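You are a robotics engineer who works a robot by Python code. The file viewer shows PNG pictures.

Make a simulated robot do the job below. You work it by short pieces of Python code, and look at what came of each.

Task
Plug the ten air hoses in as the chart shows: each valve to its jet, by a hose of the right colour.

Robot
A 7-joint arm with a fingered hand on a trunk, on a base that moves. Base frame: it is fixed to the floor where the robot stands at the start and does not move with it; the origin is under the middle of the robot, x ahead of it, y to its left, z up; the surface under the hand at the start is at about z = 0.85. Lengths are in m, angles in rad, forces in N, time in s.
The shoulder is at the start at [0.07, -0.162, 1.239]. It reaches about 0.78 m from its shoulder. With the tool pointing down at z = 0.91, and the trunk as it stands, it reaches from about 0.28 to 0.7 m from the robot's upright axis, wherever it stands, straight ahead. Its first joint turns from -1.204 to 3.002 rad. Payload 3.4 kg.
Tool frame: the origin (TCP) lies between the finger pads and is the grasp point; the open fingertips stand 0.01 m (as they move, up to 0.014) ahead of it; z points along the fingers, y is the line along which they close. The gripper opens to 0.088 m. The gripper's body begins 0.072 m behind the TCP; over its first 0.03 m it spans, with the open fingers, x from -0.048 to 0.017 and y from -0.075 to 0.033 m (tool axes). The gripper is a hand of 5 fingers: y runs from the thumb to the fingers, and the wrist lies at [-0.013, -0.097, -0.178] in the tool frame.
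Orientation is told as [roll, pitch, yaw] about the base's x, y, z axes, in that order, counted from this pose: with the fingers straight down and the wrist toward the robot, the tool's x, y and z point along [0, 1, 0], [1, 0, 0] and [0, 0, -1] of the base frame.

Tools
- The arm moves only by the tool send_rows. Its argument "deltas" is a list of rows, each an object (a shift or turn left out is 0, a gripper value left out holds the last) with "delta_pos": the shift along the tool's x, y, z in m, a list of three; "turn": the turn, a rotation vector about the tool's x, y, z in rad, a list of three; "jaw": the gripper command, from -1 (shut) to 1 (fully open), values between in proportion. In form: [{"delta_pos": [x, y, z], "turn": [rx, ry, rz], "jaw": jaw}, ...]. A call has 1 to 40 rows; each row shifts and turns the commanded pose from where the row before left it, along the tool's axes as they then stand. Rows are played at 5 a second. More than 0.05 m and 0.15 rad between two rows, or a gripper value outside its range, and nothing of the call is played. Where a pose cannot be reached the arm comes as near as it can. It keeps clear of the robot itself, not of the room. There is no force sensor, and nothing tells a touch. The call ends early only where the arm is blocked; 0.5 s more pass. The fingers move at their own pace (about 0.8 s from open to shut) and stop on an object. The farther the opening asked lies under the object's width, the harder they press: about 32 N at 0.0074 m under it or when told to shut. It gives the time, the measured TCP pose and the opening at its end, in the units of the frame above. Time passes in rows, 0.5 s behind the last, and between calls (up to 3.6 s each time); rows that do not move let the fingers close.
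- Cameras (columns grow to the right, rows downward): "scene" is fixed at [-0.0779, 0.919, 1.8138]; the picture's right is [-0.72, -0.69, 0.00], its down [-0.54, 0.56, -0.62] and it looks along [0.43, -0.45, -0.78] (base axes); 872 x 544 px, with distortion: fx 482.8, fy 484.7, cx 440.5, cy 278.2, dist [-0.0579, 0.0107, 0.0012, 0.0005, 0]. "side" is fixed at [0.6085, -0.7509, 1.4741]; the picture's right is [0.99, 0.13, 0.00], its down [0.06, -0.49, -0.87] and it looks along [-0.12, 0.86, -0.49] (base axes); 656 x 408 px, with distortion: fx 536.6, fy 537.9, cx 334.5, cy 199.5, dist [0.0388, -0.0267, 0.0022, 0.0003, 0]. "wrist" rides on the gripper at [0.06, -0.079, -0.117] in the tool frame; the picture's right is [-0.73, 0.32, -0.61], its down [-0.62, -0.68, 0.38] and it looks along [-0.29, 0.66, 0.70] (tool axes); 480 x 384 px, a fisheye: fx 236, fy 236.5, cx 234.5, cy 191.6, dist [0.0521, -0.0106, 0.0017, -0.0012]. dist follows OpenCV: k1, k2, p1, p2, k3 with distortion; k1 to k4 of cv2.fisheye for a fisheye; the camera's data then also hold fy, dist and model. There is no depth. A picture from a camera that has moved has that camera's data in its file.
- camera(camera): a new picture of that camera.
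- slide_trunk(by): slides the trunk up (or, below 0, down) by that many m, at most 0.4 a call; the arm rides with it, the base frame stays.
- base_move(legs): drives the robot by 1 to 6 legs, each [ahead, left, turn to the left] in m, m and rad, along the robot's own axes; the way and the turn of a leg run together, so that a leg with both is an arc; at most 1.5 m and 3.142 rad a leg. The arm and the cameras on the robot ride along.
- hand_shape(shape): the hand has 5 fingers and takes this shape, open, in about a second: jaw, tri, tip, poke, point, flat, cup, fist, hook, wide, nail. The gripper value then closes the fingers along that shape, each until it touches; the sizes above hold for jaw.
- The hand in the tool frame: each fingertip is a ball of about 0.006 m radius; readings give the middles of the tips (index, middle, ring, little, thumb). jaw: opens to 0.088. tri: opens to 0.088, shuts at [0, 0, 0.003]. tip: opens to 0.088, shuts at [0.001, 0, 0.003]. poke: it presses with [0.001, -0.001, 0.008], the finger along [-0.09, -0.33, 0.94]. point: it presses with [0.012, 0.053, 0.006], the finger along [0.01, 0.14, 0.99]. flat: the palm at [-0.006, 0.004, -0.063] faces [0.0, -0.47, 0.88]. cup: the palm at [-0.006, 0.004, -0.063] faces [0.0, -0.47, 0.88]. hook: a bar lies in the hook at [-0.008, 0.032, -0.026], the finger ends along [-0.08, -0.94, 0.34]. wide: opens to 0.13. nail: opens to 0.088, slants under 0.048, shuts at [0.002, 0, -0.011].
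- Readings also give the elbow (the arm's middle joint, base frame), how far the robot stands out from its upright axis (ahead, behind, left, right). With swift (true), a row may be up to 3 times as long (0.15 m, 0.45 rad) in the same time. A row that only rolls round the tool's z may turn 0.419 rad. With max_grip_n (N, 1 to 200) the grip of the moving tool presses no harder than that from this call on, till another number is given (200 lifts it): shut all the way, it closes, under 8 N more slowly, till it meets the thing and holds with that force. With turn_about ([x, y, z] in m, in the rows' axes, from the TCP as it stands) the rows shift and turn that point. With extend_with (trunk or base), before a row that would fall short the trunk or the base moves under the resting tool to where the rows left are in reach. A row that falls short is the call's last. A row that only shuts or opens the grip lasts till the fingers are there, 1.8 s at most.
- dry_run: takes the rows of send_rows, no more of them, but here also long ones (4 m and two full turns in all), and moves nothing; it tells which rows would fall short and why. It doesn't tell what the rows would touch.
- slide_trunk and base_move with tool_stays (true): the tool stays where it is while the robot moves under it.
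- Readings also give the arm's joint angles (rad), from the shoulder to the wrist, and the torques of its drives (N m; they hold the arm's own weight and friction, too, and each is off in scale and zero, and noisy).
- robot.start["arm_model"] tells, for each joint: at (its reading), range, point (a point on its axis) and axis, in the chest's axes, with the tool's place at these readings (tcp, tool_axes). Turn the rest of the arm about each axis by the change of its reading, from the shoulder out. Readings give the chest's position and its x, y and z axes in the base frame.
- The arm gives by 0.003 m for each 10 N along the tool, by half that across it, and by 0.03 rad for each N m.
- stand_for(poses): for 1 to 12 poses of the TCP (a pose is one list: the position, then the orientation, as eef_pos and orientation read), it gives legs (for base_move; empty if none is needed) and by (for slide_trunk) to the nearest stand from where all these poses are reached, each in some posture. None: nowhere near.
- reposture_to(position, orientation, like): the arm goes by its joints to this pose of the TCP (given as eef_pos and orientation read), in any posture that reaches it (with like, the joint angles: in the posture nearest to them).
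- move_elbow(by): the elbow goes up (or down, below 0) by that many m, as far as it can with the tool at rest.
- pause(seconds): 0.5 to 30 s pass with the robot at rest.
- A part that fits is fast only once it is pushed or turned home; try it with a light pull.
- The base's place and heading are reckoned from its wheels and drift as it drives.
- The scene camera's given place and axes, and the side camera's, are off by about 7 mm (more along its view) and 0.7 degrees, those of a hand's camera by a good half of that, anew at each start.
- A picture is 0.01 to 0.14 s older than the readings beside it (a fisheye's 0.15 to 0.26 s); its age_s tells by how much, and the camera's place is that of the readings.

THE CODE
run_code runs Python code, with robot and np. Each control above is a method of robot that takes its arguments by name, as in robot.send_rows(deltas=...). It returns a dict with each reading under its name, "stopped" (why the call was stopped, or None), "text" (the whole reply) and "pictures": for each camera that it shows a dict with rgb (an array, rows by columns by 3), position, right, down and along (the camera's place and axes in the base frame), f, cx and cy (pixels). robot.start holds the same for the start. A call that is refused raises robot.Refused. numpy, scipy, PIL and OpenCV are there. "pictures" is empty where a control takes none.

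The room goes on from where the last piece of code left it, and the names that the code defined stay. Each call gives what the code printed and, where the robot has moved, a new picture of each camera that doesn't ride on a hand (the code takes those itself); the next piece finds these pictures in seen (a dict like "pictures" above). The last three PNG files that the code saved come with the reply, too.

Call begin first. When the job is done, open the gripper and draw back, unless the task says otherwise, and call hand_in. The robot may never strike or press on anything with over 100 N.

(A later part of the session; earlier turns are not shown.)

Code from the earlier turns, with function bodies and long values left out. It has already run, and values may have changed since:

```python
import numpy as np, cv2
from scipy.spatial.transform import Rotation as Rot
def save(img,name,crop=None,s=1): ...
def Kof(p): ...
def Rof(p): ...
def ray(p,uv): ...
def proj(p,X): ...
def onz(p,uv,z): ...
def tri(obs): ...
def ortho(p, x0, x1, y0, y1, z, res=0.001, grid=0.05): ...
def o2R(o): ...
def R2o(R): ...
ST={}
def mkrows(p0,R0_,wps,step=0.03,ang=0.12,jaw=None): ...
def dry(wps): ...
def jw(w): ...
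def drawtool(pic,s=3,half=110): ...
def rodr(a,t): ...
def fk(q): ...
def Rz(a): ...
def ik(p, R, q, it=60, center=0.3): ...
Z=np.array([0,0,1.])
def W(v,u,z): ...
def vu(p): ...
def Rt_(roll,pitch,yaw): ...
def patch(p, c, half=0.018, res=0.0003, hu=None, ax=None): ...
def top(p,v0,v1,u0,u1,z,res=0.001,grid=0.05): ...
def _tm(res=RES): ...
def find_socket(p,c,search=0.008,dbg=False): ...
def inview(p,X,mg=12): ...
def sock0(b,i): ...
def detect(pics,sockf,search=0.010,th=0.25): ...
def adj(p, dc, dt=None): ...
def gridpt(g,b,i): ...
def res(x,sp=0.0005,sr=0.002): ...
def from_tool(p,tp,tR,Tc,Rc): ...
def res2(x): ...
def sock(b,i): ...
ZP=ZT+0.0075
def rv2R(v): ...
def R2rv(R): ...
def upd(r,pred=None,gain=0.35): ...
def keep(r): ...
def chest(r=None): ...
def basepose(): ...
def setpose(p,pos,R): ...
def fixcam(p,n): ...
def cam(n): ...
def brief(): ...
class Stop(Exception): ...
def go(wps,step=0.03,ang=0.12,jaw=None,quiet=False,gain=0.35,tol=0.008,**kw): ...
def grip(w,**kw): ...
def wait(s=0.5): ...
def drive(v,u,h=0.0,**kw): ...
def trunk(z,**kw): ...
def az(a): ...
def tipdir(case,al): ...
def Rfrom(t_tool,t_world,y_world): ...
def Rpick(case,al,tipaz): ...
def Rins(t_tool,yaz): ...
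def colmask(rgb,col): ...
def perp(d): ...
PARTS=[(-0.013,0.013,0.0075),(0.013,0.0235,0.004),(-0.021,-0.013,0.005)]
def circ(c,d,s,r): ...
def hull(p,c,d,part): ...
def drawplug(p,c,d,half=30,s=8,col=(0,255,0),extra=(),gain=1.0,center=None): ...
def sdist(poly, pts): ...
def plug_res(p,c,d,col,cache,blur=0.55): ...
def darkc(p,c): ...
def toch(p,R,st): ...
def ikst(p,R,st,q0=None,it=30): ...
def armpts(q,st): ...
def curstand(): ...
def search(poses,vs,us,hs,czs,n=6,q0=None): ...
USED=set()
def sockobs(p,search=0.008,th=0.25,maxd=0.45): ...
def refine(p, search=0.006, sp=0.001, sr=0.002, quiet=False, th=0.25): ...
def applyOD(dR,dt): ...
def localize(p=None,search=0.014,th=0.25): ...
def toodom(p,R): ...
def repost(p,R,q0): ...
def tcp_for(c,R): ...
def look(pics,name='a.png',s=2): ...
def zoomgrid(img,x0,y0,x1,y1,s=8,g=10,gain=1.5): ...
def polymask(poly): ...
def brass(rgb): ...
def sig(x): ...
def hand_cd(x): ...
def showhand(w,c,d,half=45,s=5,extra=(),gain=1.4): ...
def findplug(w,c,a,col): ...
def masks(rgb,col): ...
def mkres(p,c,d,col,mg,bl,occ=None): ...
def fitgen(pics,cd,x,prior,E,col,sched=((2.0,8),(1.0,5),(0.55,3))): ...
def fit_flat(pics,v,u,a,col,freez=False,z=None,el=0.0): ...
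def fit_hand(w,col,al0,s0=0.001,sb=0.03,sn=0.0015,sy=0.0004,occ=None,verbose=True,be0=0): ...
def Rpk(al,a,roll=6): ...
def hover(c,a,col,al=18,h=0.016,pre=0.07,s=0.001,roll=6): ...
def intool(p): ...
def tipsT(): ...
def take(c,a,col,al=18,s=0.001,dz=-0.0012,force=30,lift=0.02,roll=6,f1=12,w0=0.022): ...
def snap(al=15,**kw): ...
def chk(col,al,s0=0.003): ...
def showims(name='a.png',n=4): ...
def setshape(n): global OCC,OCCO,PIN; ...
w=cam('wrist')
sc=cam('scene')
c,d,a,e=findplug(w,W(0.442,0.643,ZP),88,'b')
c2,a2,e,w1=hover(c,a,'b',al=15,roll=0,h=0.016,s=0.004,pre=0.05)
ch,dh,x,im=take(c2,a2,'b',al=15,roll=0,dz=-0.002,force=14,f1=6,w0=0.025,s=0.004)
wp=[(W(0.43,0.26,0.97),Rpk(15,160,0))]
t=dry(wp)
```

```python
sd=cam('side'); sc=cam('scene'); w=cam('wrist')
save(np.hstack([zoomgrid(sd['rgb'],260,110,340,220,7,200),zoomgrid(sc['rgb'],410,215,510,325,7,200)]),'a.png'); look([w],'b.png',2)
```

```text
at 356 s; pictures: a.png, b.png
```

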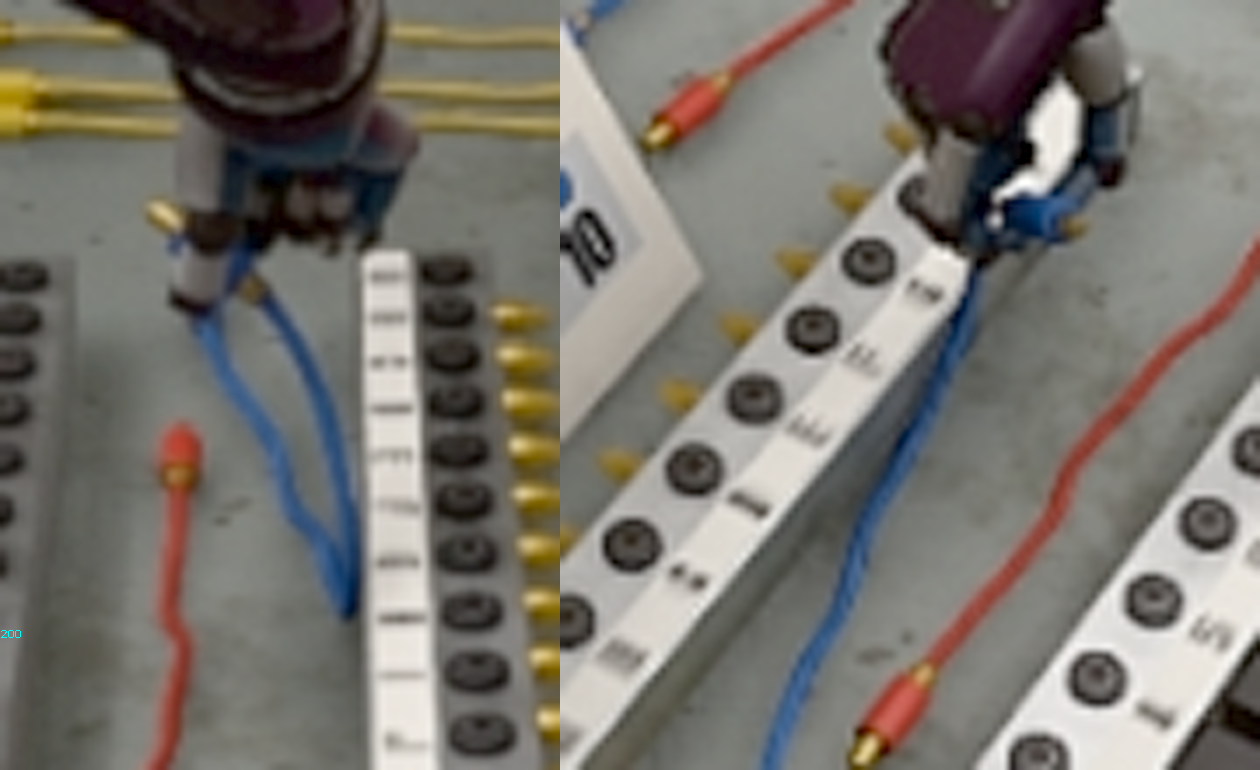

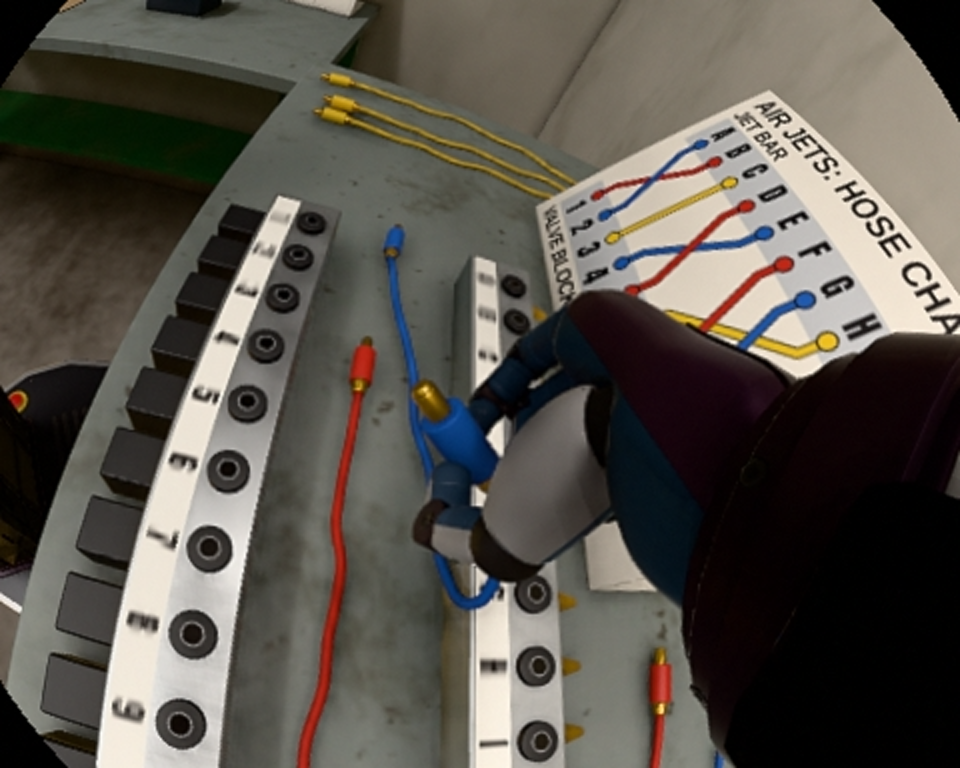

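```python
ims=[]
drive(-0.03,0.27,0.6)
o=search([(W(0.44,0.045,0.85),Rpk(5,215,0)),(W(0.44,0.045,0.86),Rpk(12,255,0)),(W(0.43,0.10,0.97),Rpk(15,165,0))],[-0.02,0.05],[-0.1,0.0,0.1,0.2],[0.6,0.9,1.2],[1.44],q0=np.array([0.3,1.1,-1.5,1.3,-0.5,0.6,1.0]),n=4)
chk('b',-20,0.004); showims()
```

```text
drive t357 vuz[0.4417, 0.1036, 0.9716] w0.0097 q[-0.23, 1.25, -0.47, 1.31, -0.77, 0.74, 1.73] elb[0.28, -0.06, 1.32] base[-0.032, 0.272, 0.595] cz1.437 
0.58 [0.05 0.1  1.2  1.44] [[-0.3, 1.1, -1.1, 1.0, 0.1, 0.7, 0.4], [0.2, 1.1, -1.5, 1.0, -0.6, 0.8, 0.6], [-0.4, 1.5, -1.2, 1.8, 1.5, 0.7, -0.0]] [[0.46, -0.02, 1.28], [0.48, 0.04, 1.28], [0.51, -0.01, 1.4]]
0.53 [0.05 0.   1.2  1.44] [[-0.0, 1.1, -1.2, 1.2, -0.1, 0.5, 0.7], [0.4, 1.0, -1.6, 1.0, -0.7, 0.9, 0.8], [-0.6, 1.4, -0.6, 1.9, 1.9, 0.3, -0.4]] [[0.47, -0.08, 1.28], [0.48, -0.01, 1.27], [0.5, -0.12, 1.37]]
0.46 [0.05 0.2  0.9  1.44] [[-0.0, 1.1, -1.3, 0.9, -0.2, 0.9, 0.5], [0.4, 1.1, -1.7, 1.0, -0.8, 1.0, 0.5], [-0.1, 1.5, -1.3, 1.7, 0.9, 0.5, 0.3]] [[0.42, -0.0, 1.27], [0.46, 0.04, 1.28], [0.46, -0.03, 1.4]]
0.46 [0.05 0.1  0.9  1.44] [[0.2, 1.1, -1.4, 1.1, -0.4, 0.7, 0.8], [0.6, 1.0, -1.7, 1.0, -0.9, 1.0, 0.8], [-0.4, 1.4, -0.7, 1.8, 0.7, 0.1, 0.5]] [[0.44, -0.07, 1.27], [0.47, -0.01, 1.27], [0.45, -0.14, 1.37]]
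hand s,n,y [ 9.4 -1.9 -0.2] al,be [-37.6 -11. ] res 0.289
at 357 s; pictures: scene, side, a.png
```

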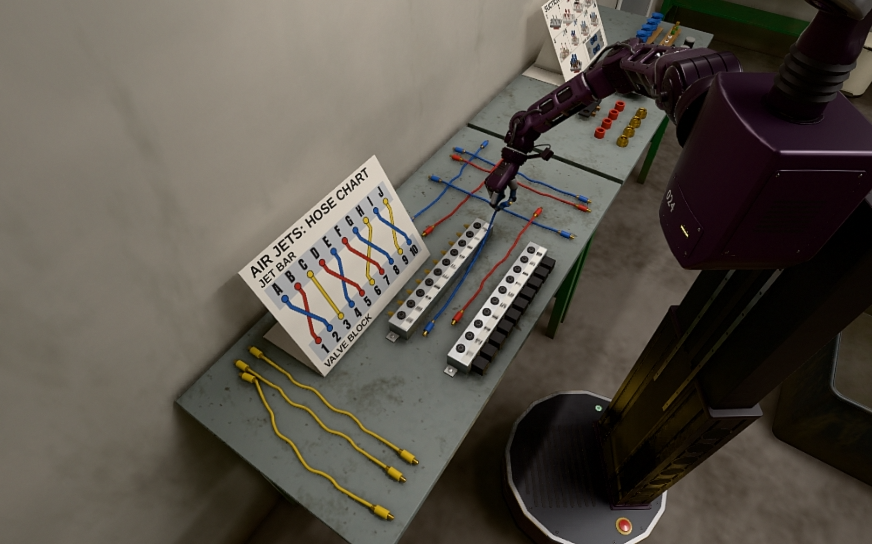

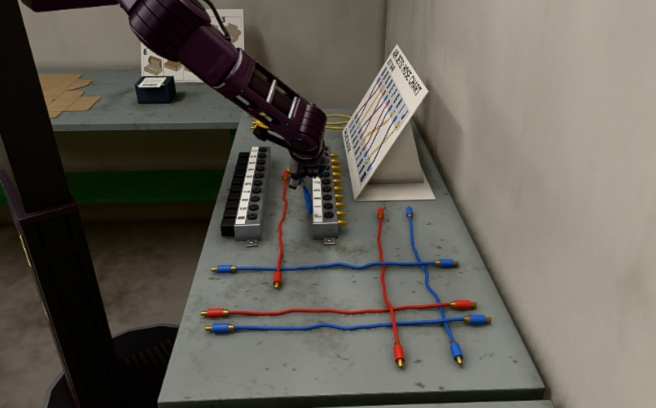

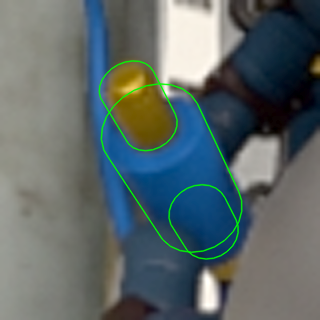

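```python
drive(0.04,0.13,1.05,tool_stays=True)
wp=[(W(0.44,0.05,0.94),Rpk(10,215,0)),(W(0.44,0.035,0.90),Rpk(5,245,0)),(W(0.44,0.035,0.857),Rpk(5,250,0))]
t=dry(wp); print(t[:200]); assert t.startswith('every')
go(wp,step=0.02); grip(0.036); wait(0.5)
go([(W(0.44,0.035,0.90),Rpk(5,250,0)),(W(0.435,0.08,0.96),Rpk(12,250,0))])
setshape('tip'); keep(robot.hand_shape(shape='tri')); PIN=np.array([0.0,-0.0003,0.0036]); grip(0.03)
w=cam('wrist'); look([w],'a.png',2)
```

```text
drive t362 vuz[0.4444, 0.0996, 0.9714] w0.0001 q[-1.17, 0.97, 0.26, 1.81, -1.0, 0.28, 2.02] elb[0.37, -0.15, 1.35] base[0.045, 0.131, 1.038] cz1.436 
every row is in reach
fingertips at the last pose, as now bent (base frame): [[0.424, 0.102, 0.869], [0.43, 0.118, 0.907], [0.436, 0.132, 0.91], [0.439, 0.142, 0.914], [0.432, 0.104, 0.87]]
t367 vuz[0.4388, 0.0373, 0.8582] w0.0001 q[-0.38, 0.89, -0.28, 1.08, -1.42, 1.18, 0.75] elb[0.4, -0.05, 1.24] base[0.045, 0.131, 1.038] cz1.437  err [-1.2  2.3  1.2] 0.004
t370 vuz[0.4359, 0.0828, 0.9614] w0.0372 q[-0.52, 1.19, -0.23, 1.59, -1.34, 1.18, 1.22] elb[0.45, -0.07, 1.32] base[0.045, 0.131, 1.038] cz1.434  err [0.9 2.8 1.4] 0.004
at 374 s; pictures: scene, side, a.png
```

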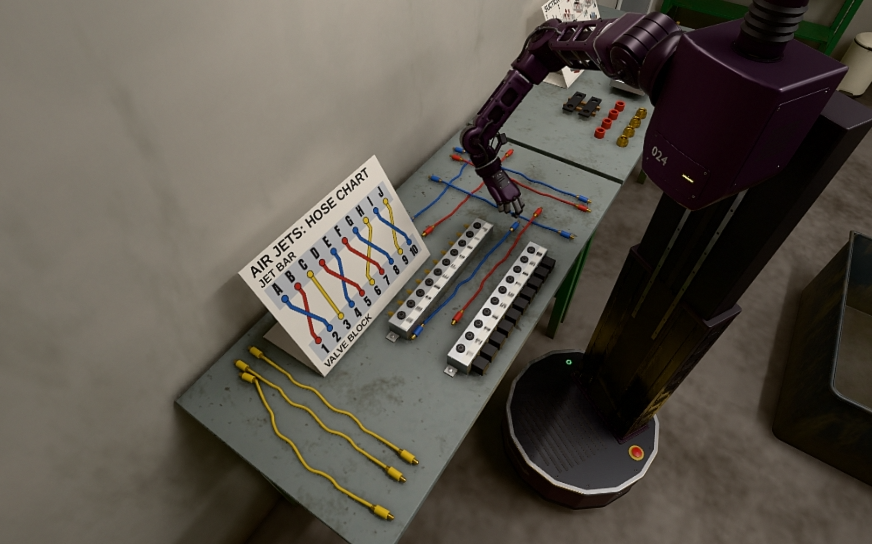

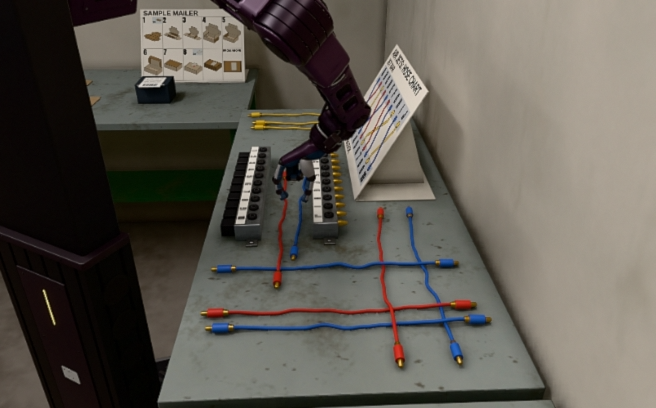

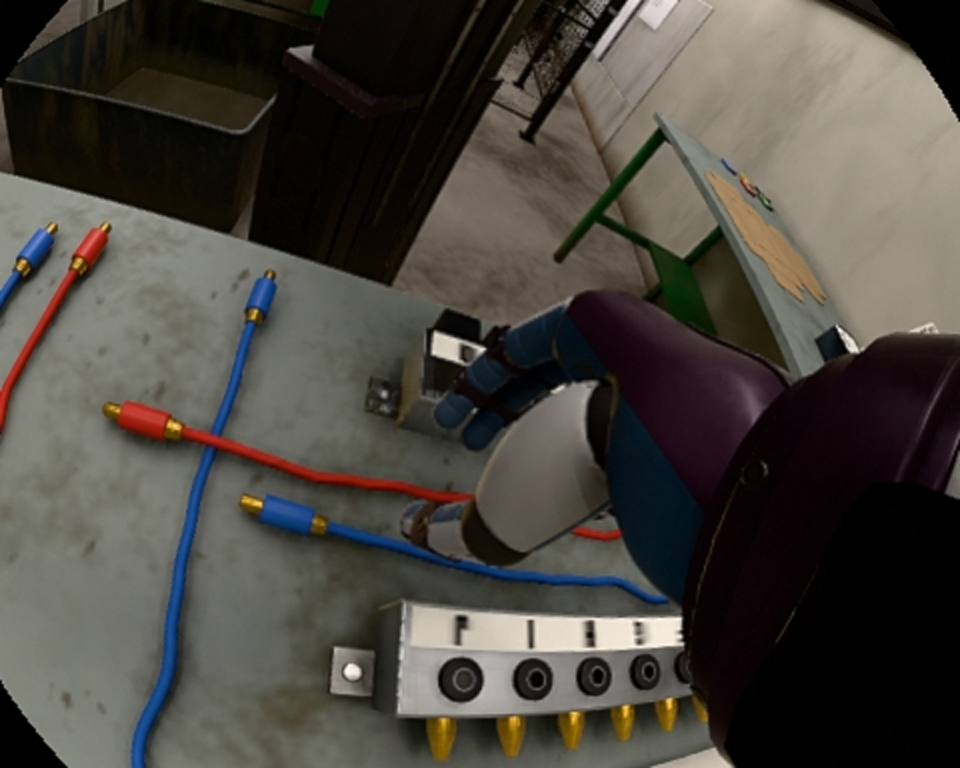

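```python
w=localize(w)
c,d,a,e=findplug(w,W(0.437,0.028,ZP),265,'b'); print(vu(c),a,e)
c2,a2,e,w1=hover(c,a,'b',al=12,roll=2,h=0.016,s=0.001,pre=0.05)
assert e<0.2 and np.linalg.norm(c2-c)<0.004
ch,dh,x,im=take(c2,a2,'b',al=12,roll=2,dz=-0.003,force=5,f1=5,w0=0.022,s=0.001,lift=0.016)
ims=[im]
for k in range(4):
    wait(4); chk('b',12,0.001); print(ST['r']['grip_width'],tipsT())
showims()
```

```text
localize n 4 good 4 shift [-2.2 -5.   0.2] yaw 0.0004 tilt [0.0004 0.    ] res 0.07
[0.4313 0.0324 0.8578] 265.80877880353904 0.07378744921923185
t376 vuz[0.4325, 0.0328, 0.8783] w0.0315 q[-0.21, 1.01, -0.6, 1.19, -1.46, 1.25, 0.82] elb[0.43, -0.04, 1.26] base[0.043, 0.126, 1.039] cz1.437  err [ 1.2 -1.4  1. ] 0.007
plug [0.4346 0.0328 0.8578] 265.2 res 0.08 moved [ 3.3  0.3 -0. ]
t378 vuz[0.4351, 0.0344, 0.8598] w0.0243 q[-0.15, 0.95, -0.61, 1.07, -1.48, 1.27, 0.76] elb[0.43, -0.02, 1.24] base[0.043, 0.126, 1.039] cz1.437  err [ 0.5 -0.1  1.5] 0.002
[[7.2, 17.0, 2.8], [-7.0, 17.1, 3.0], [0.7, -18.2, 1.7]]
0.017 [[6.5, 13.2, 3.2], [-6.9, 14.2, 2.2], [1.3, -11.2, 2.6]] 0.8605
0.0157 [[6.5, 13.2, 3.2], [-6.9, 14.2, 2.2], [1.3, -11.2, 2.6]] 0.861
t381 vuz[0.4358, 0.0346, 0.8738] w0.0141 q[-0.15, 1.03, -0.7, 1.16, -1.4, 1.21, 0.8] elb[0.44, -0.03, 1.26] base[0.043, 0.126, 1.039] cz1.437  err [ 1.3  0.  -0.5] 0.004
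[[6.7, 11.6, 2.2], [-6.9, 12.8, 3.3], [1.1, -11.2, 2.2]]
hand s,n,y [ 0.8  0.2 -0.1] al,be [11.6 -0.8] res 0.071
hand s,n,y [ 1.3 -0.  -0.1] al,be [10.5 -0.1] res 0.08
0.0141 [[6.7, 11.6, 2.2], [-6.9, 12.8, 3.3], [1.1, -11.2, 2.2]]
hand s,n,y [ 0.6  0.3 -0.2] al,be [13.1 -0.6] res 0.078
0.0134 [[6.9, 12.4, 4.7], [-6.9, 12.8, 3.3], [-0.2, -11.4, 2.3]]
hand s,n,y [ 0.8  0.5 -0.2] al,be [12.4 -0.4] res 0.079
0.0126 [[6.6, 11.9, 3.0], [-6.9, 12.8, 3.3], [0.6, -11.9, 2.3]]
hand s,n,y [ 0.8  0.7 -0.2] al,be [12.2 -0.3] res 0.074
0.0126 [[6.6, 11.9, 3.0], [-6.9, 12.8, 3.3], [0.6, -11.9, 2.3]]
at 397 s; pictures: scene, side, a.png
```

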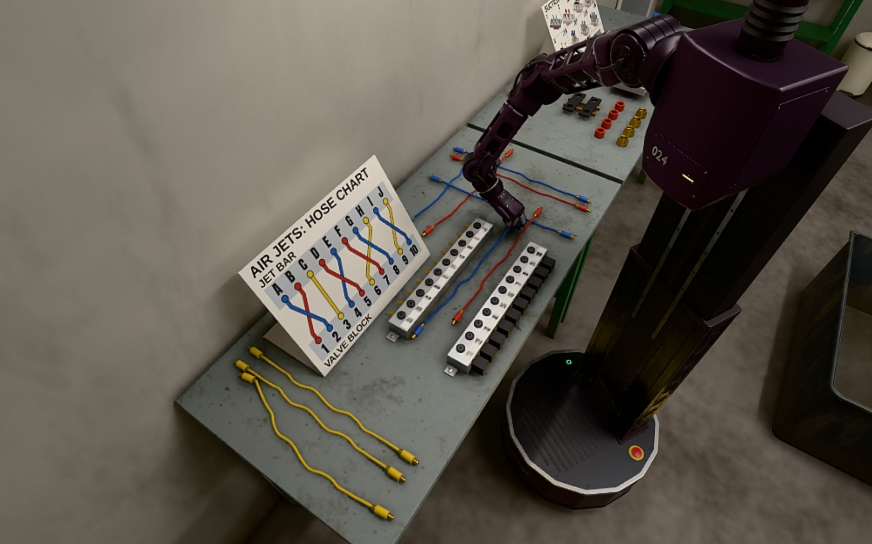

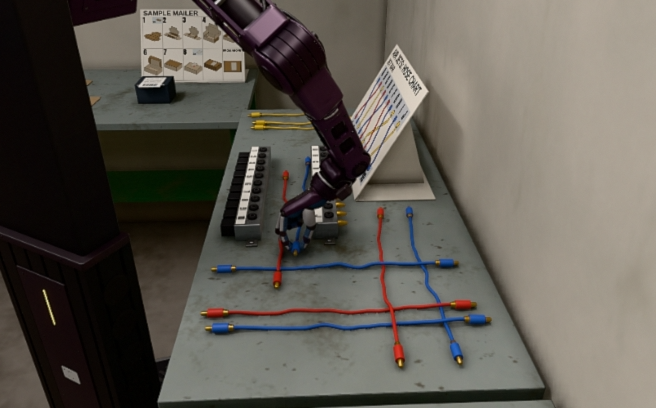

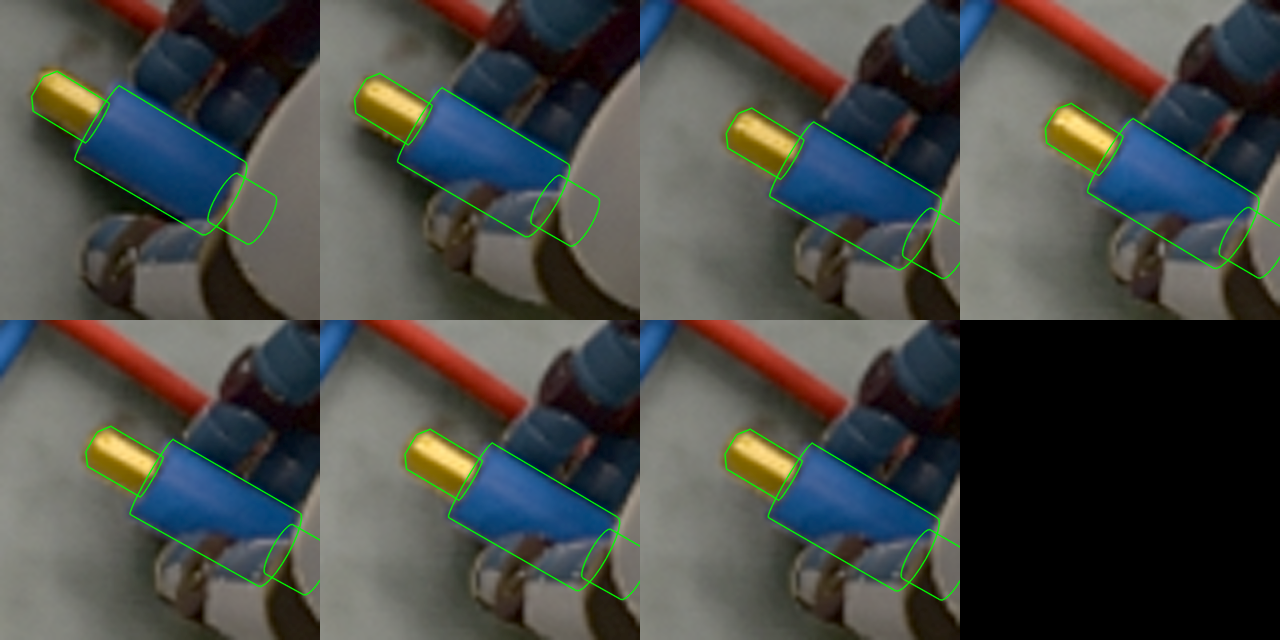

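```python
tA=tipdir(1,12)
q0=np.array([0.0,0.8,-0.8,1.5,-1.0,-0.5,0.6])
print('valve'); o=search([(W(0.40,0.12,0.98),Rpk(12,150,0)),(sock(0,9)+0.07*Z,Rins(tA,62)),(sock(0,9)+0.015*Z,Rins(tA,62))],[-0.3,-0.22,-0.14],[0.1,0.2,0.3,0.4],[0,0.3,0.6],[1.2,1.3,1.4],q0=np.array([0.4,1.0,-1.2,1.3,0.0,0.3,1.2]))
print('jet'); o=search([(W(0.43,0.45,0.86),Rpk(12,90,0)),(W(0.47,0.2,0.98),Rpk(12,90,0)),(sock(1,9)+0.07*Z,Rins(tA,8)),(sock(1,9)+0.015*Z,Rins(tA,8))],[-0.1,-0.02,0.06],[0.45,0.55,0.62],[-0.9,-0.6,-0.3,0],[1.1,1.2,1.3,1.4],q0=np.array([0.4,0.6,-0.8,1.3,0.0,-0.5,1.0]))
```

```text
valve
0.39 [-0.14  0.3   0.    1.4 ] [[1.2, 0.6, -1.9, 0.9, -0.6, 0.8, 1.9], [0.6, 0.8, -1.6, 1.6, -1.1, -1.0, 0.8], [0.3, 0.6, -1.3, 1.3, -1.4, -0.9, 1.0]] [[0.18, -0.02, 1.3], [0.06, -0.05, 1.2], [0.02, -0.02, 1.15]]
0.36 [-0.14  0.4   0.3   1.4 ] [[1.0, 1.1, -1.7, 0.7, -0.4, 1.0, 1.6], [0.0, 1.1, -1.2, 1.5, -1.4, -1.1, 1.2], [-0.1, 0.9, -0.9, 1.2, -1.6, -0.9, 1.4]] [[0.18, 0.06, 1.3], [0.07, 0.02, 1.24], [0.04, 0.05, 1.19]]
0.35 [-0.14  0.4   0.    1.3 ] [[1.4, 0.8, -1.9, 0.9, -0.6, 1.1, 1.8], [0.9, 1.2, -1.9, 1.9, -1.1, -0.9, 0.9], [0.5, 1.1, -1.5, 1.7, -1.3, -0.9, 1.0]] [[0.15, 0.03, 1.25], [0.03, -0.03, 1.2], [0.02, -0.02, 1.15]]
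0.34 [-0.14  0.2   0.    1.4 ] [[1.3, 0.5, -2.0, 1.0, -0.6, 0.6, 2.1], [0.5, 0.5, -1.6, 1.5, -1.1, -1.1, 0.6], [0.3, 0.4, -1.3, 1.2, -1.4, -0.9, 0.7]] [[0.2, -0.08, 1.3], [0.07, -0.09, 1.16], [0.02, -0.05, 1.12]]
0.32 [-0.14  0.3   0.    1.3 ] [[1.5, 0.8, -2.0, 1.2, -0.7, 0.8, 2.1], [0.8, 1.0, -1.7, 2.0, -0.9, -1.1, 0.6], [0.4, 0.9, -1.4, 1.8, -1.1, -0.9, 0.6]] [[0.17, -0.06, 1.27], [0.07, -0.1, 1.15], [0.02, -0.07, 1.1]]
0.28 [-0.22  0.2   0.    1.3 ] [[1.4, 0.3, -1.9, 0.5, -0.6, 1.0, 2.1], [1.0, 0.6, -1.8, 1.7, -0.7, -1.1, 0.5], [0.6, 0.5, -1.4, 1.5, -0.9, -0.9, 0.5]] [[0.15, -0.02, 1.24], [0.07, -0.11, 1.14], [0.02, -0.09, 1.07]]
jet
0.45 [-0.1   0.62 -0.3   1.2 ] [[1.0, 0.5, -1.3, 1.5, 0.8, -0.9, 0.9], [1.4, 0.7, -1.4, 0.8, 1.7, -0.9, -0.2], [1.3, 0.5, -1.7, 1.0, -0.1, -1.0, 0.5], [1.1, 0.4, -1.6, 0.7, -0.3, -0.9, 0.5]] [[0.12, 0.25, 1.06], [0.12, 0.21, 1.16], [0.14, 0.25, 1.11], [0.15, 0.28, 1.07]]
0.43 [ 0.06  0.62 -0.3   1.4 ] [[0.3, 0.6, -1.1, 1.5, 0.2, -0.6, 0.9], [0.9, 1.0, -1.4, 1.3, 1.7, -0.4, -0.2], [0.6, 0.6, -1.2, 1.1, -0.8, -1.0, 0.8], [0.6, 0.4, -1.2, 0.6, -1.1, -0.8, 1.1]] [[0.13, 0.28, 1.14], [0.15, 0.17, 1.29], [0.18, 0.26, 1.18], [0.21, 0.31, 1.15]]
0.39 [-0.1   0.62  0.    1.3 ] [[0.6, 0.8, -1.1, 1.5, 0.6, -0.7, 0.9], [1.0, 1.0, -1.1, 1.0, 1.7, -0.7, -0.2], [0.9, 0.8, -1.4, 0.9, -0.4, -0.9, 0.7], [0.8, 0.5, -1.3, 0.4, -0.6, -0.7, 0.9]] [[0.12, 0.27, 1.11], [0.12, 0.21, 1.21], [0.16, 0.27, 1.15], [0.18, 0.33, 1.12]]
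0.38 [0.06 0.45 0.   1.4 ] [[0.1, 0.3, -0.9, 1.6, -0.2, -0.9, 1.2], [0.1, 1.1, -0.8, 1.9, 0.5, -0.6, 1.0], [-0.0, 0.3, -0.3, 1.5, -1.2, -1.0, 0.3], [0.0, 0.2, -0.2, 1.2, -1.5, -0.9, 0.6]] [[0.16, 0.21, 1.1], [0.17, 0.02, 1.26], [0.14, 0.21, 1.1], [0.16, 0.25, 1.1]]
0.38 [-0.02  0.62 -0.3   1.3 ] [[0.6, 0.6, -1.2, 1.6, 0.5, -0.8, 0.9], [1.1, 0.9, -1.3, 1.2, 1.6, -0.7, -0.0], [0.9, 0.6, -1.4, 1.1, -0.5, -1.0, 0.6], [0.8, 0.5, -1.3, 0.8, -0.7, -0.9, 0.7]] [[0.12, 0.26, 1.09], [0.12, 0.18, 1.21], [0.16, 0.23, 1.14], [0.16, 0.28, 1.1]]
0.37 [ 0.06  0.62 -0.6   1.3 ] [[0.6, 0.4, -1.3, 1.8, 0.4, -0.9, 0.8], [1.2, 0.7, -1.4, 1.4, 1.5, -0.7, 0.0], [0.9, 0.5, -1.5, 1.3, -0.6, -1.0, 0.5], [0.7, 0.3, -1.3, 1.0, -0.8, -0.9, 0.5]] [[0.11, 0.26, 1.07], [0.12, 0.17, 1.21], [0.15, 0.23, 1.12], [0.15, 0.27, 1.08]]
at 397 s; pictures: none, as the robot has not moved
```

```python
ims=[]
def gochk(wp,**kw):
    t=dry(wp)
    if not t.startswith('every'): print(t[:400]); raise Stop()
    return go(wp,**kw)
def held():
    assert ST['r']['grip_width']>0.006, 'plug lost'
gochk([(W(0.43,0.06,0.94),Rpk(12,250,0)),(W(0.42,0.09,0.975),Rpk(12,195,0))],ang=0.14); held()
drive(-0.06,0.22,0.5,tool_stays=True); held()
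gochk([(W(0.40,0.12,0.98),Rpk(12,150,0))],ang=0.14); chk('b',12,0.001); held()
drive(-0.14,0.30,0.05,tool_stays=True); held()
w=localize(); chk('b',12,0.001)
showims()
```

```text
t399 vuz[0.4205, 0.0893, 0.9754] w0.0092 q[-1.11, 1.5, -0.2, 1.77, 0.15, 0.37, 0.7] elb[0.48, -0.06, 1.4] base[0.043, 0.126, 1.039] cz1.438  err [ 0.5 -0.7  0.4] 0.008
drive t404 vuz[0.4182, 0.0981, 0.9754] w0.0002 q[0.38, 1.02, -0.77, 1.14, -1.23, 1.23, 1.56] elb[0.28, -0.06, 1.28] base[-0.065, 0.215, 0.522] cz1.438 
Traceback (most recent call last):
  File "code69", line 10, in <module>
    drive(-0.06,0.22,0.5,tool_stays=True); held()
                                           ~~~~^^
  File "code69", line 8, in held
    assert ST['r']['grip_width']>0.006, 'plug lost'
           ^^^^^^^^^^^^^^^^^^^^^^^^^^^
AssertionError: plug lost
at 404 s; pictures: scene, side
```

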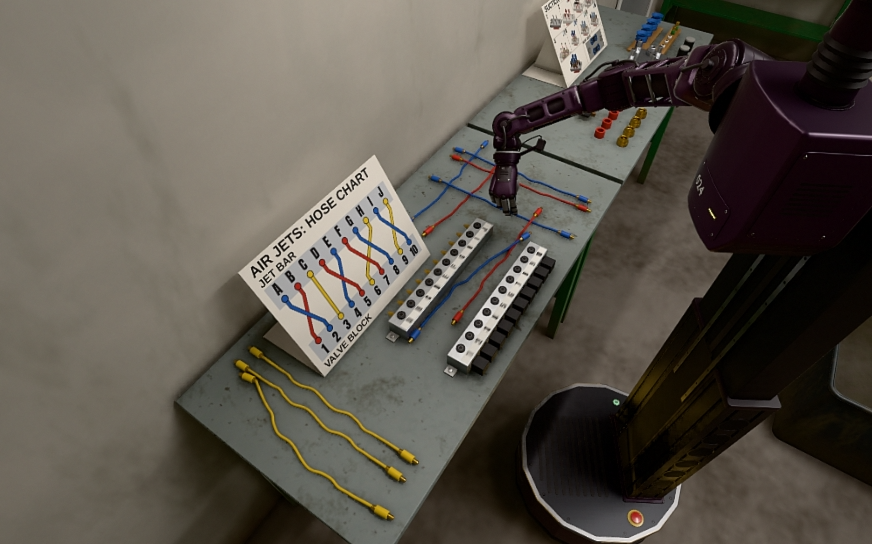

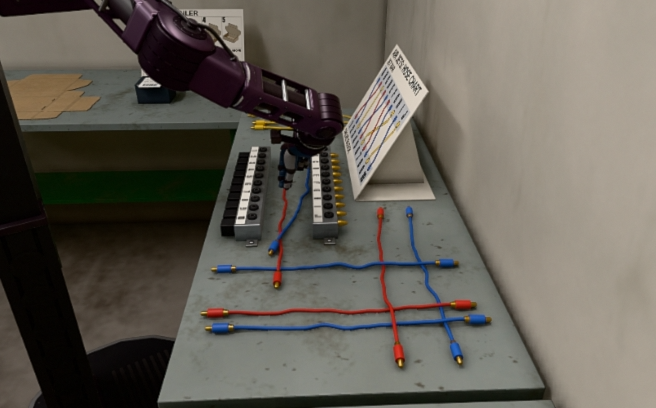

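```python
grip(0.03,max_grip_n=12)
tA=tipdir(1,12)
qs0=np.array([0.3,0.7,-0.9,1.4,0.0,-0.4,1.0])
def midpose(p0,R0_,p1,R1,t): return (p0*(1-t)+p1*t,R0_@rv2R(t*R2rv(R0_.T@R1)))
def chain(wp,n=3):
    out=[wp[0]]
    for a,b in zip(wp[:-1],wp[1:]):
        k=int(np.ceil(np.linalg.norm(R2rv(a[1].T@b[1]))/0.6))
        for i in range(1,max(k,1)+1): out.append(midpose(a[0],a[1],b[0],b[1],i/max(k,1)))
    return out
def search(poses,vs,us,hs,czs,n=4,q0=None):
    out=[]
    for v in vs:
      for u in us:
        for h in hs:
          for cz in czs:
            st=(v,u,h,cz); q=q0; sc=9; qs=[]
            for p,R in poses:
                s,q=ikst(p,R,st,q,it=20); sc=min(sc,s); qs.append(q)
                if sc<-0.1: break
            out.append((sc,st,qs))
    out.sort(key=lambda t:-t[0])
    for sc,st,qs in out[:n]: print(round(sc,2),np.round(st,2),[np.round(q,1).tolist() for q in (qs[0],qs[len(qs)//2],qs[-1])],[armpts(q,st)[3].round(2).tolist() for q in (qs[0],qs[-1])])
    return out
print('first end'); o=search(chain([(W(0.405,0.373,0.86),Rpk(12,90,0)),(W(0.39,0.40,0.94),Rpk(12,95,0)),(sock(0,0)+0.06*Z,Rins(tA,105)),(sock(0,0)+0.015*Z,Rins(tA,105))]),[-0.2,-0.12,-0.05],[0.2,0.3,0.4,0.5],[0,0.4,0.8],[1.25,1.35,1.44],q0=qs0)
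print('second end'); o=search(chain([(W(0.41,0.10,0.86),Rpk(12,265,0)),(W(0.42,0.16,0.94),Rpk(12,255,0)),(sock(1,0)+0.06*Z,Rins(tA,115)),(sock(1,0)+0.015*Z,Rins(tA,115))]),[-0.03,0.04,0.1],[-0.1,0.0,0.1,0.2,0.3],[0.6,0.9,1.2,1.5],[1.25,1.35,1.44],q0=np.array([0.2,1.1,-1.5,1.0,-0.6,0.8,0.6]))
```

```text
first end
0.7 [-0.2   0.5   0.    1.35] [[0.8, 0.4, -1.3, 0.9, 0.8, -0.5, 0.7], [0.7, 0.6, -1.3, 1.5, -0.4, -0.4, 0.8], [0.3, 0.3, -0.5, 1.1, -1.0, 0.6, -0.2]] [[0.09, 0.24, 1.16], [-0.03, 0.26, 1.07]]
0.69 [-0.2   0.5   0.4   1.35] [[0.5, 0.9, -0.9, 1.2, 0.6, -0.5, 1.1], [0.2, 1.0, -0.9, 1.8, -0.6, -0.5, 1.1], [0.3, 0.9, -1.2, 1.3, -2.2, -0.6, 1.7]] [[0.11, 0.21, 1.17], [0.08, 0.2, 1.16]]
0.64 [-0.2   0.3   0.8   1.44] [[0.3, 0.6, -0.5, 0.9, 0.1, -0.5, 1.3], [0.1, 0.7, -0.7, 1.4, -0.8, -0.7, 1.2], [0.3, 0.6, -1.1, 0.8, -2.0, -0.8, 1.5]] [[0.14, 0.2, 1.19], [0.12, 0.2, 1.18]]
0.62 [-0.05  0.5   0.    1.44] [[0.3, 0.5, -1.0, 1.2, 0.1, -0.5, 1.1], [0.1, 0.6, -1.0, 1.7, -1.0, -0.4, 1.0], [0.4, 0.5, -1.7, 1.1, -2.2, -0.8, 1.5]] [[0.12, 0.21, 1.18], [0.13, 0.21, 1.18]]
second end
0.61 [0.04 0.   1.5  1.35] [[0.3, 1.4, -1.5, 1.5, -0.7, 0.7, 0.9], [-0.1, 1.4, -0.8, 1.9, -0.5, -0.5, 0.7], [0.1, 0.7, -0.6, 1.3, -1.2, -0.7, 0.8]] [[0.51, 0.06, 1.28], [0.4, 0.09, 1.11]]
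0.56 [0.1  0.3  0.9  1.44] [[0.2, 1.2, -1.7, 1.3, -1.0, 0.7, 0.6], [-0.6, 1.0, -0.5, 1.9, -1.3, -0.1, 0.7], [-0.2, 0.6, -0.8, 1.2, -2.1, -0.8, 1.3]] [[0.5, 0.11, 1.29], [0.37, 0.14, 1.17]]
0.52 [0.04 0.3  0.9  1.44] [[0.3, 1.1, -1.7, 1.1, -0.9, 0.9, 0.5], [-0.5, 1.0, -0.4, 1.7, -0.1, 0.1, -0.5], [-0.2, 0.3, -0.0, 1.1, -0.3, 0.6, -1.0]] [[0.44, 0.12, 1.28], [0.25, 0.18, 1.14]]
0.52 [0.04 0.1  1.5  1.44] [[-0.1, 1.2, -1.4, 1.1, -0.4, 0.7, 0.4], [-0.3, 1.3, -0.9, 1.7, 2.0, 0.6, -1.9], [-0.0, 0.6, -0.7, 0.9, 1.5, 0.9, -1.8]] [[0.47, 0.13, 1.29], [0.37, 0.16, 1.18]]
at 406 s; pictures: scene, side
```

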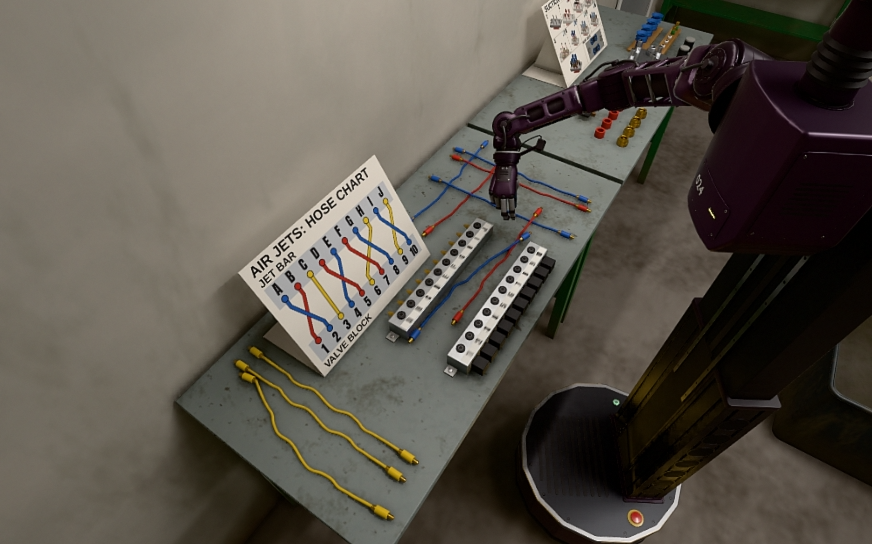

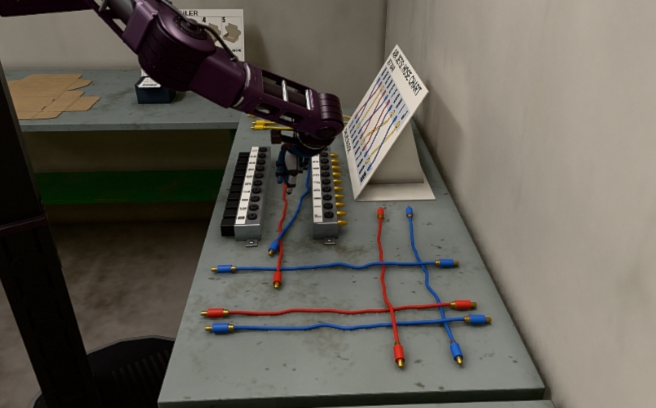

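```python
lib15 = r'''
HS={'cam':((0.060,-0.092,-0.133),0.015),'stalk':((0.04,-0.08,-0.135),0.008),'flange':((-0.013,-0.072,-0.143),0.046),'wrist':((-0.013,-0.097,-0.178),0.056),
 'heel':((-0.013,-0.045,-0.10),0.034),'palm':((-0.012,-0.005,-0.08),0.03),'thb':((0.003,-0.034,-0.06),0.014),'thmcp':((0.001,-0.033,-0.045),0.010),'thip':((0,-0.022,-0.018),0.008),
 'idip':((0.0065,0.024,-0.009),0.007),'ipip':((0.008,0.033,-0.03),0.008),'imcp':((0.012,0.022,-0.072),0.011),'mdip':((-0.007,0.026,-0.009),0.007),'mpip':((-0.007,0.035,-0.03),0.008),
 'lpip':((-0.037,0.015,-0.036),0.007),'ldip':((-0.034,-0.002,-0.04),0.007),'rpip':((-0.023,0.02,-0.031),0.007),'lmcp':((-0.038,0.012,-0.07),0.011)}
BOX={'table':(0.242,0.80,-0.9,0.89,0.80,0.8503),'valve':(0.312,0.360,0.09,0.485,0.85,0.890),'vsock':(0.334,0.354,0.106,0.468,0.85,0.895),'coil':(0.278,0.312,0.10,0.475,0.85,0.886),'jet':(0.472,0.520,0.09,0.485,0.85,0.890),'jsock':(0.494,0.514,0.106,0.468,0.85,0.895),'noz':(0.52,0.545,0.11,0.465,0.86,0.878),'wall':(0.80,1.0,-2,2,0,3)}
def clear(wp,show=3,skip=()):
    best={}
    P=[wp[0][:2]]
    for a,b in zip(wp[:-1],wp[1:]):
        k=int(max(1,np.ceil(np.linalg.norm(R2rv(a[1].T@b[1]))/0.1),np.ceil(np.linalg.norm(a[0]-b[0])/0.015)))
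        P+=[midpose(a[0],a[1],b[0],b[1],i/k) for i in range(1,k+1)]
    names=list(HS); C=np.array([HS[n][0] for n in names]); r=np.array([HS[n][1] for n in names])
    for j,(p,R) in enumerate(P):
        X=vu(p+C@R.T); D={}
        for n,b in BOX.items():
            lo=np.array(b[0::2]); hi=np.array(b[1::2]); q=np.maximum(lo-X,X-hi); D[n]=np.linalg.norm(np.maximum(q,0),axis=1)+np.minimum(q.max(1),0)-r
        t=np.clip((X[:,0]-0.57)*0.497+(X[:,2]-0.85)*0.868,0,0.306); du=np.maximum(0,np.maximum(0.24-X[:,1],X[:,1]-0.662))
        D['chart']=np.sqrt((X[:,0]-0.57-0.497*t)**2+(X[:,2]-0.85-0.868*t)**2+du**2)-r
        for (b,i) in USED:
            s=vu(sock(b,i)); h=np.hypot(X[:,0]-s[0],X[:,1]-s[1])
            D['plug%d_%d'%(b,i)]=np.minimum(np.hypot(np.maximum(h-0.0075,0),np.maximum(X[:,2]-0.921,0)),np.hypot(np.maximum(h-0.004,0),np.maximum(X[:,2]-0.95,0)))-r
        for n,d in D.items():
            if n in skip: continue
            k=d.argmin()
            if n not in best or d[k]<best[n][0]: best[n]=(d[k],names[k],j)
    L=sorted(best.items(),key=lambda t:t[1][0])
    if show: print('clear',[(n,round(v[0]*1000),v[1],'%d/%d'%(v[2],len(P)-1)) for n,v in L[:show]])
    return L[0][1][0]
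def inspose(b,i,ch,dh,yaz,h,tilt=None):
    # tool pose with the plug's tip end h above the socket top
    R=Rins(dh,yaz)
    if tilt is not None: R=tilt@R
    return sock(b,i)+h*Z-R@(ch+0.025*dh),R
'''
open('lib15.py','w').write(lib15); exec(lib15)
gochk([(W(0.42,0.10,1.05),Rpk(12,160,0))])
drive(-0.15,0.47,0.25); trunk(1.39)
repost(W(0.42,0.30,0.98),Rpk(12,90,0),[0.6,0.9,-1.0,1.5,0.5,-0.6,1.0])
w=localize(); c,d,a,e=findplug(w,W(0.405,0.373,ZP),90,'r'); print(vu(c),a,e)
ch0=PIN+0.003*tA
wp=[(tcp_for(c+0.0*Z,Rpk(12,a,2)),Rpk(12,a,2)),(W(0.40,0.385,0.93),Rpk(12,95,0)),inspose(0,0,ch0,tA,105,0.035),inspose(0,0,ch0,tA,105,-0.012)]
clear(wp,6); look([w])
```

```text
t407 vuz[0.4189, 0.0981, 1.0501] w0.0315 q[0.09, 1.4, -0.68, 1.66, -1.04, 0.63, 2.18] elb[0.25, -0.14, 1.37] base[-0.065, 0.215, 0.522] cz1.437  err [-1.1 -1.9  0.1] 0.004
drive t410 vuz[0.2832, 0.2365, 1.0496] w0.0315 q[0.09, 1.4, -0.68, 1.65, -1.04, 0.63, 2.17] elb[0.06, 0.06, 1.37] base[-0.147, 0.48, 0.262] cz1.438 
trunk t411 vuz[0.2833, 0.2389, 1.0026] w0.0315 q[0.09, 1.39, -0.68, 1.65, -1.04, 0.63, 2.17] elb[0.06, 0.06, 1.32] base[-0.147, 0.48, 0.262] cz1.390 
like [ 0.57  1.1  -1.06  1.58  0.66 -0.61  1.1 ] 0.8
repost t413 vuz[0.4201, 0.3002, 0.9811] w0.0315 q[0.56, 1.07, -1.0, 1.58, 0.66, -0.64, 1.07] elb[0.12, 0.12, 1.25] base[-0.147, 0.48, 0.262] cz1.389 
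localize n 10 good 10 shift [2.6 2.5 0.4] yaw 0.005 tilt [ 0.0074 -0.0149] res 0.09
[0.4021 0.3718 0.8578] 89.88232985825644 0.06949428103946373
clear [('valve', 6, 'thmcp', '0/31'), ('vsock', 7, 'thmcp', '0/31'), ('table', 12, 'mdip', '0/31'), ('coil', 17, 'ipip', '31/31'), ('jet', 28, 'mpip', '0/31'), ('jsock', 50, 'mpip', '0/31')]
at 413 s; pictures: scene, side, a.png
```

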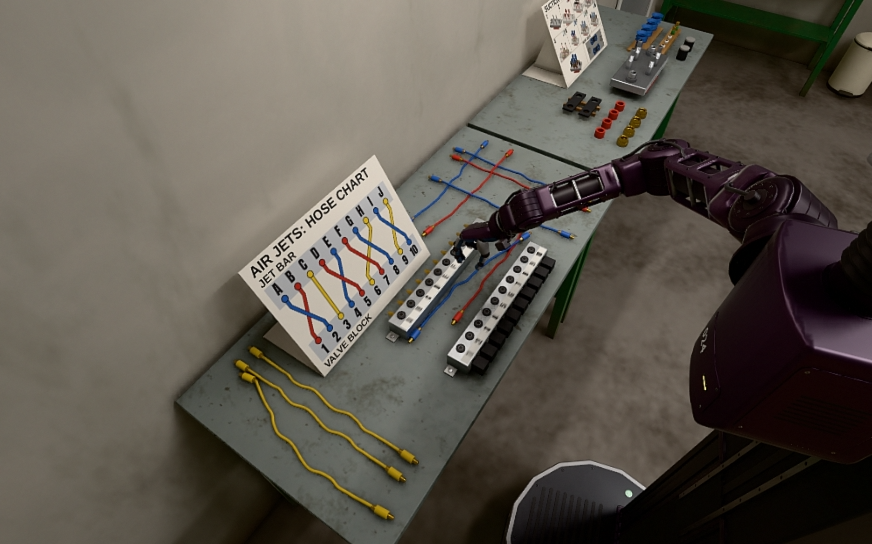

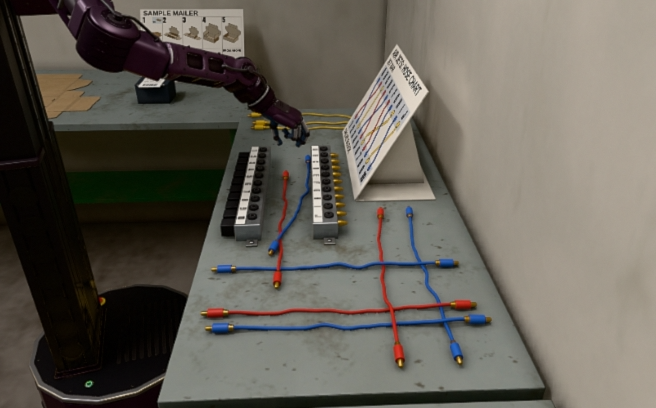

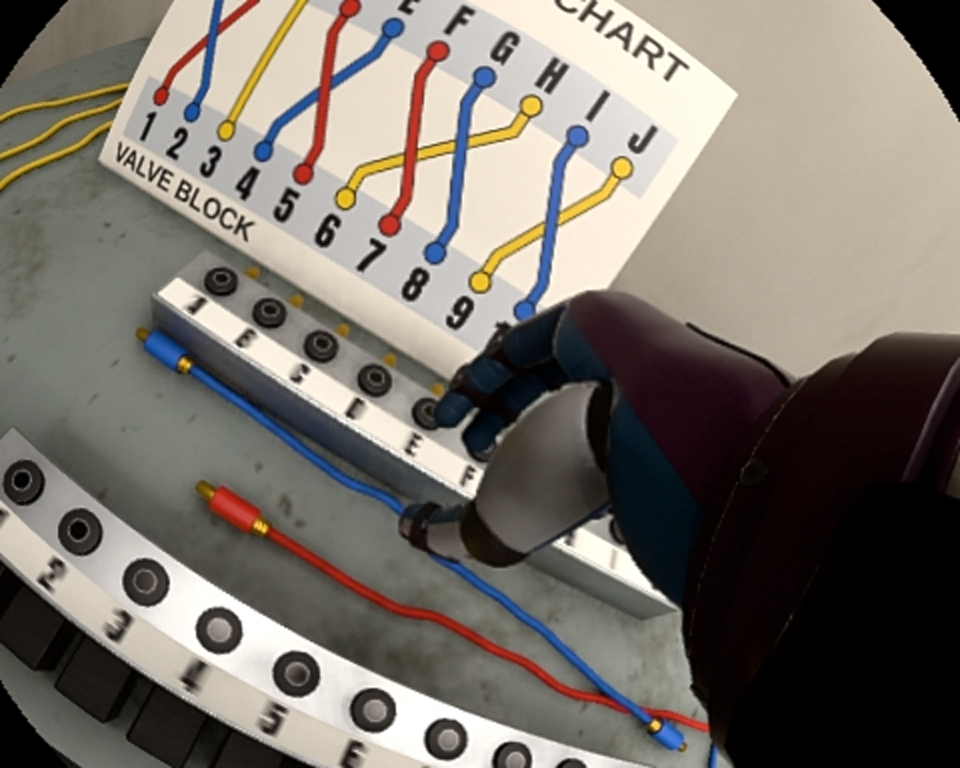

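```python
lib16 = r'''
def go(wps,step=0.03,ang=0.12,jaw=None,quiet=False,gain=0.35,tol=0.008,settle=1,**kw):
    rows=mkrows(ST['p'],ST['R'],wps,step,ang,jaw)+[{}]*settle
    for i in range(0,len(rows),40):
        r=robot.send_rows(deltas=rows[i:i+40],**kw)
        if r['stopped'] or 'short' in r['text']: break
    upd(r,(np.array(wps[-1][0],float),wps[-1][1]),gain)
    e=ST['mp']-wps[-1][0]; ea=Rot.from_matrix(wps[-1][1].T@ST['mR']).magnitude()
    bad=r['stopped'] or 'short' in r['text'] or (gain>0 and (np.linalg.norm(e)>tol or ea>0.05))
    if not quiet or bad: print(brief(),'err',np.round(vu(e)*1000,1),round(ea,3))
    if bad: 
        print('\n'.join(l for l in r['text'].split('\n') if 'row' in l or 'block' in l or 'stop' in l)); raise Stop()
    return r
def gochk(wp,mc=0.002,**kw):
    t=dry(wp)
    if not t.startswith('every'): print(t.split('fingertips')[0]); raise Stop()
    if mc is not None and clear([(ST['p'],ST['R'])]+list(wp),0)<mc: clear([(ST['p'],ST['R'])]+list(wp)); raise Stop()
    return go(wp,**kw)
def drawsocks(p,ids,s=3,crop=None,gain=1.4,plug=None):
    im=cv2.resize(p['rgb'],None,fx=s,fy=s,interpolation=cv2.INTER_CUBIC); im=(255*(im/255.)**(1/gain)).astype(np.uint8)
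    T=lambda uv: np.round(((uv+0.5)*s-0.5)*16).astype(np.int32)
    for b,i in ids:
        c=sock(b,i)
        if not inview(p,c,0): continue
        cv2.polylines(im,[T(hull(p,c,Z,(-0.005,0,0.010)))],True,(0,255,255),1,cv2.LINE_AA,4)
        cv2.polylines(im,[T(proj(p,circ(c,Z,0,0.0046)))],True,(255,0,255),1,cv2.LINE_AA,4)
    if plug is not None:
        for part in PARTS: cv2.polylines(im,[T(hull(p,plug[0],plug[1],part))],True,(0,255,0),1,cv2.LINE_AA,4)
    if crop: im=im[crop[1]*s:crop[3]*s,crop[0]*s:crop[2]*s]
    return im
'''
open('lib16.py','w').write(lib16); exec(lib16)
wait(0.5); w=localize(); c,d,a,e=findplug(w,W(0.405,0.373,ZP),90,'r'); print(vu(c),a,e); cR=c; aR=a
gochk([(W(0.40,0.385,0.94),Rpk(12,95,0)),inspose(0,0,ch0,tA,105,0.035)],ang=0.14,settle=2); wa=cam('wrist')
gochk([inspose(0,0,ch0,tA,105,0.015)],settle=2); wb=cam('wrist')
gochk([inspose(0,0,ch0,tA,105,0.003)],settle=2); wc=cam('wrist')
ids=[(0,i) for i in range(10)]+[(1,i) for i in range(10)]
save(np.hstack([drawsocks(x,ids,3,(40,110,270,384)) for x in (wa,wb,wc)]),'a.png')
```

```text
localize n 10 good 10 shift [-2.5  0.6 -1. ] yaw -0.0055 tilt [-0.0001  0.0006] res 0.1
[0.4047 0.3723 0.8578] 89.81234153209104 0.06737258022196621
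t418 vuz[0.3409, 0.4562, 0.957] w0.0315 q[0.31, 0.85, -1.22, 1.52, -2.1, -0.5, 1.44] elb[0.09, 0.16, 1.18] base[-0.147, 0.484, 0.261] cz1.389  err [ 0.3 -1.5 -1.5] 0.007
t419 vuz[0.3395, 0.457, 0.9367] w0.0315 q[0.33, 0.81, -1.27, 1.42, -2.14, -0.55, 1.49] elb[0.09, 0.17, 1.17] base[-0.147, 0.484, 0.261] cz1.389  err [-1.1 -0.7 -1.8] 0.004
t420 vuz[0.3412, 0.4574, 0.9266] w0.0315 q[0.34, 0.78, -1.29, 1.37, -2.16, -0.57, 1.52] elb[0.09, 0.17, 1.17] base[-0.147, 0.484, 0.261] cz1.389  err [ 0.6 -0.3  0.1] 0.004
at 420 s; pictures: scene, side
```

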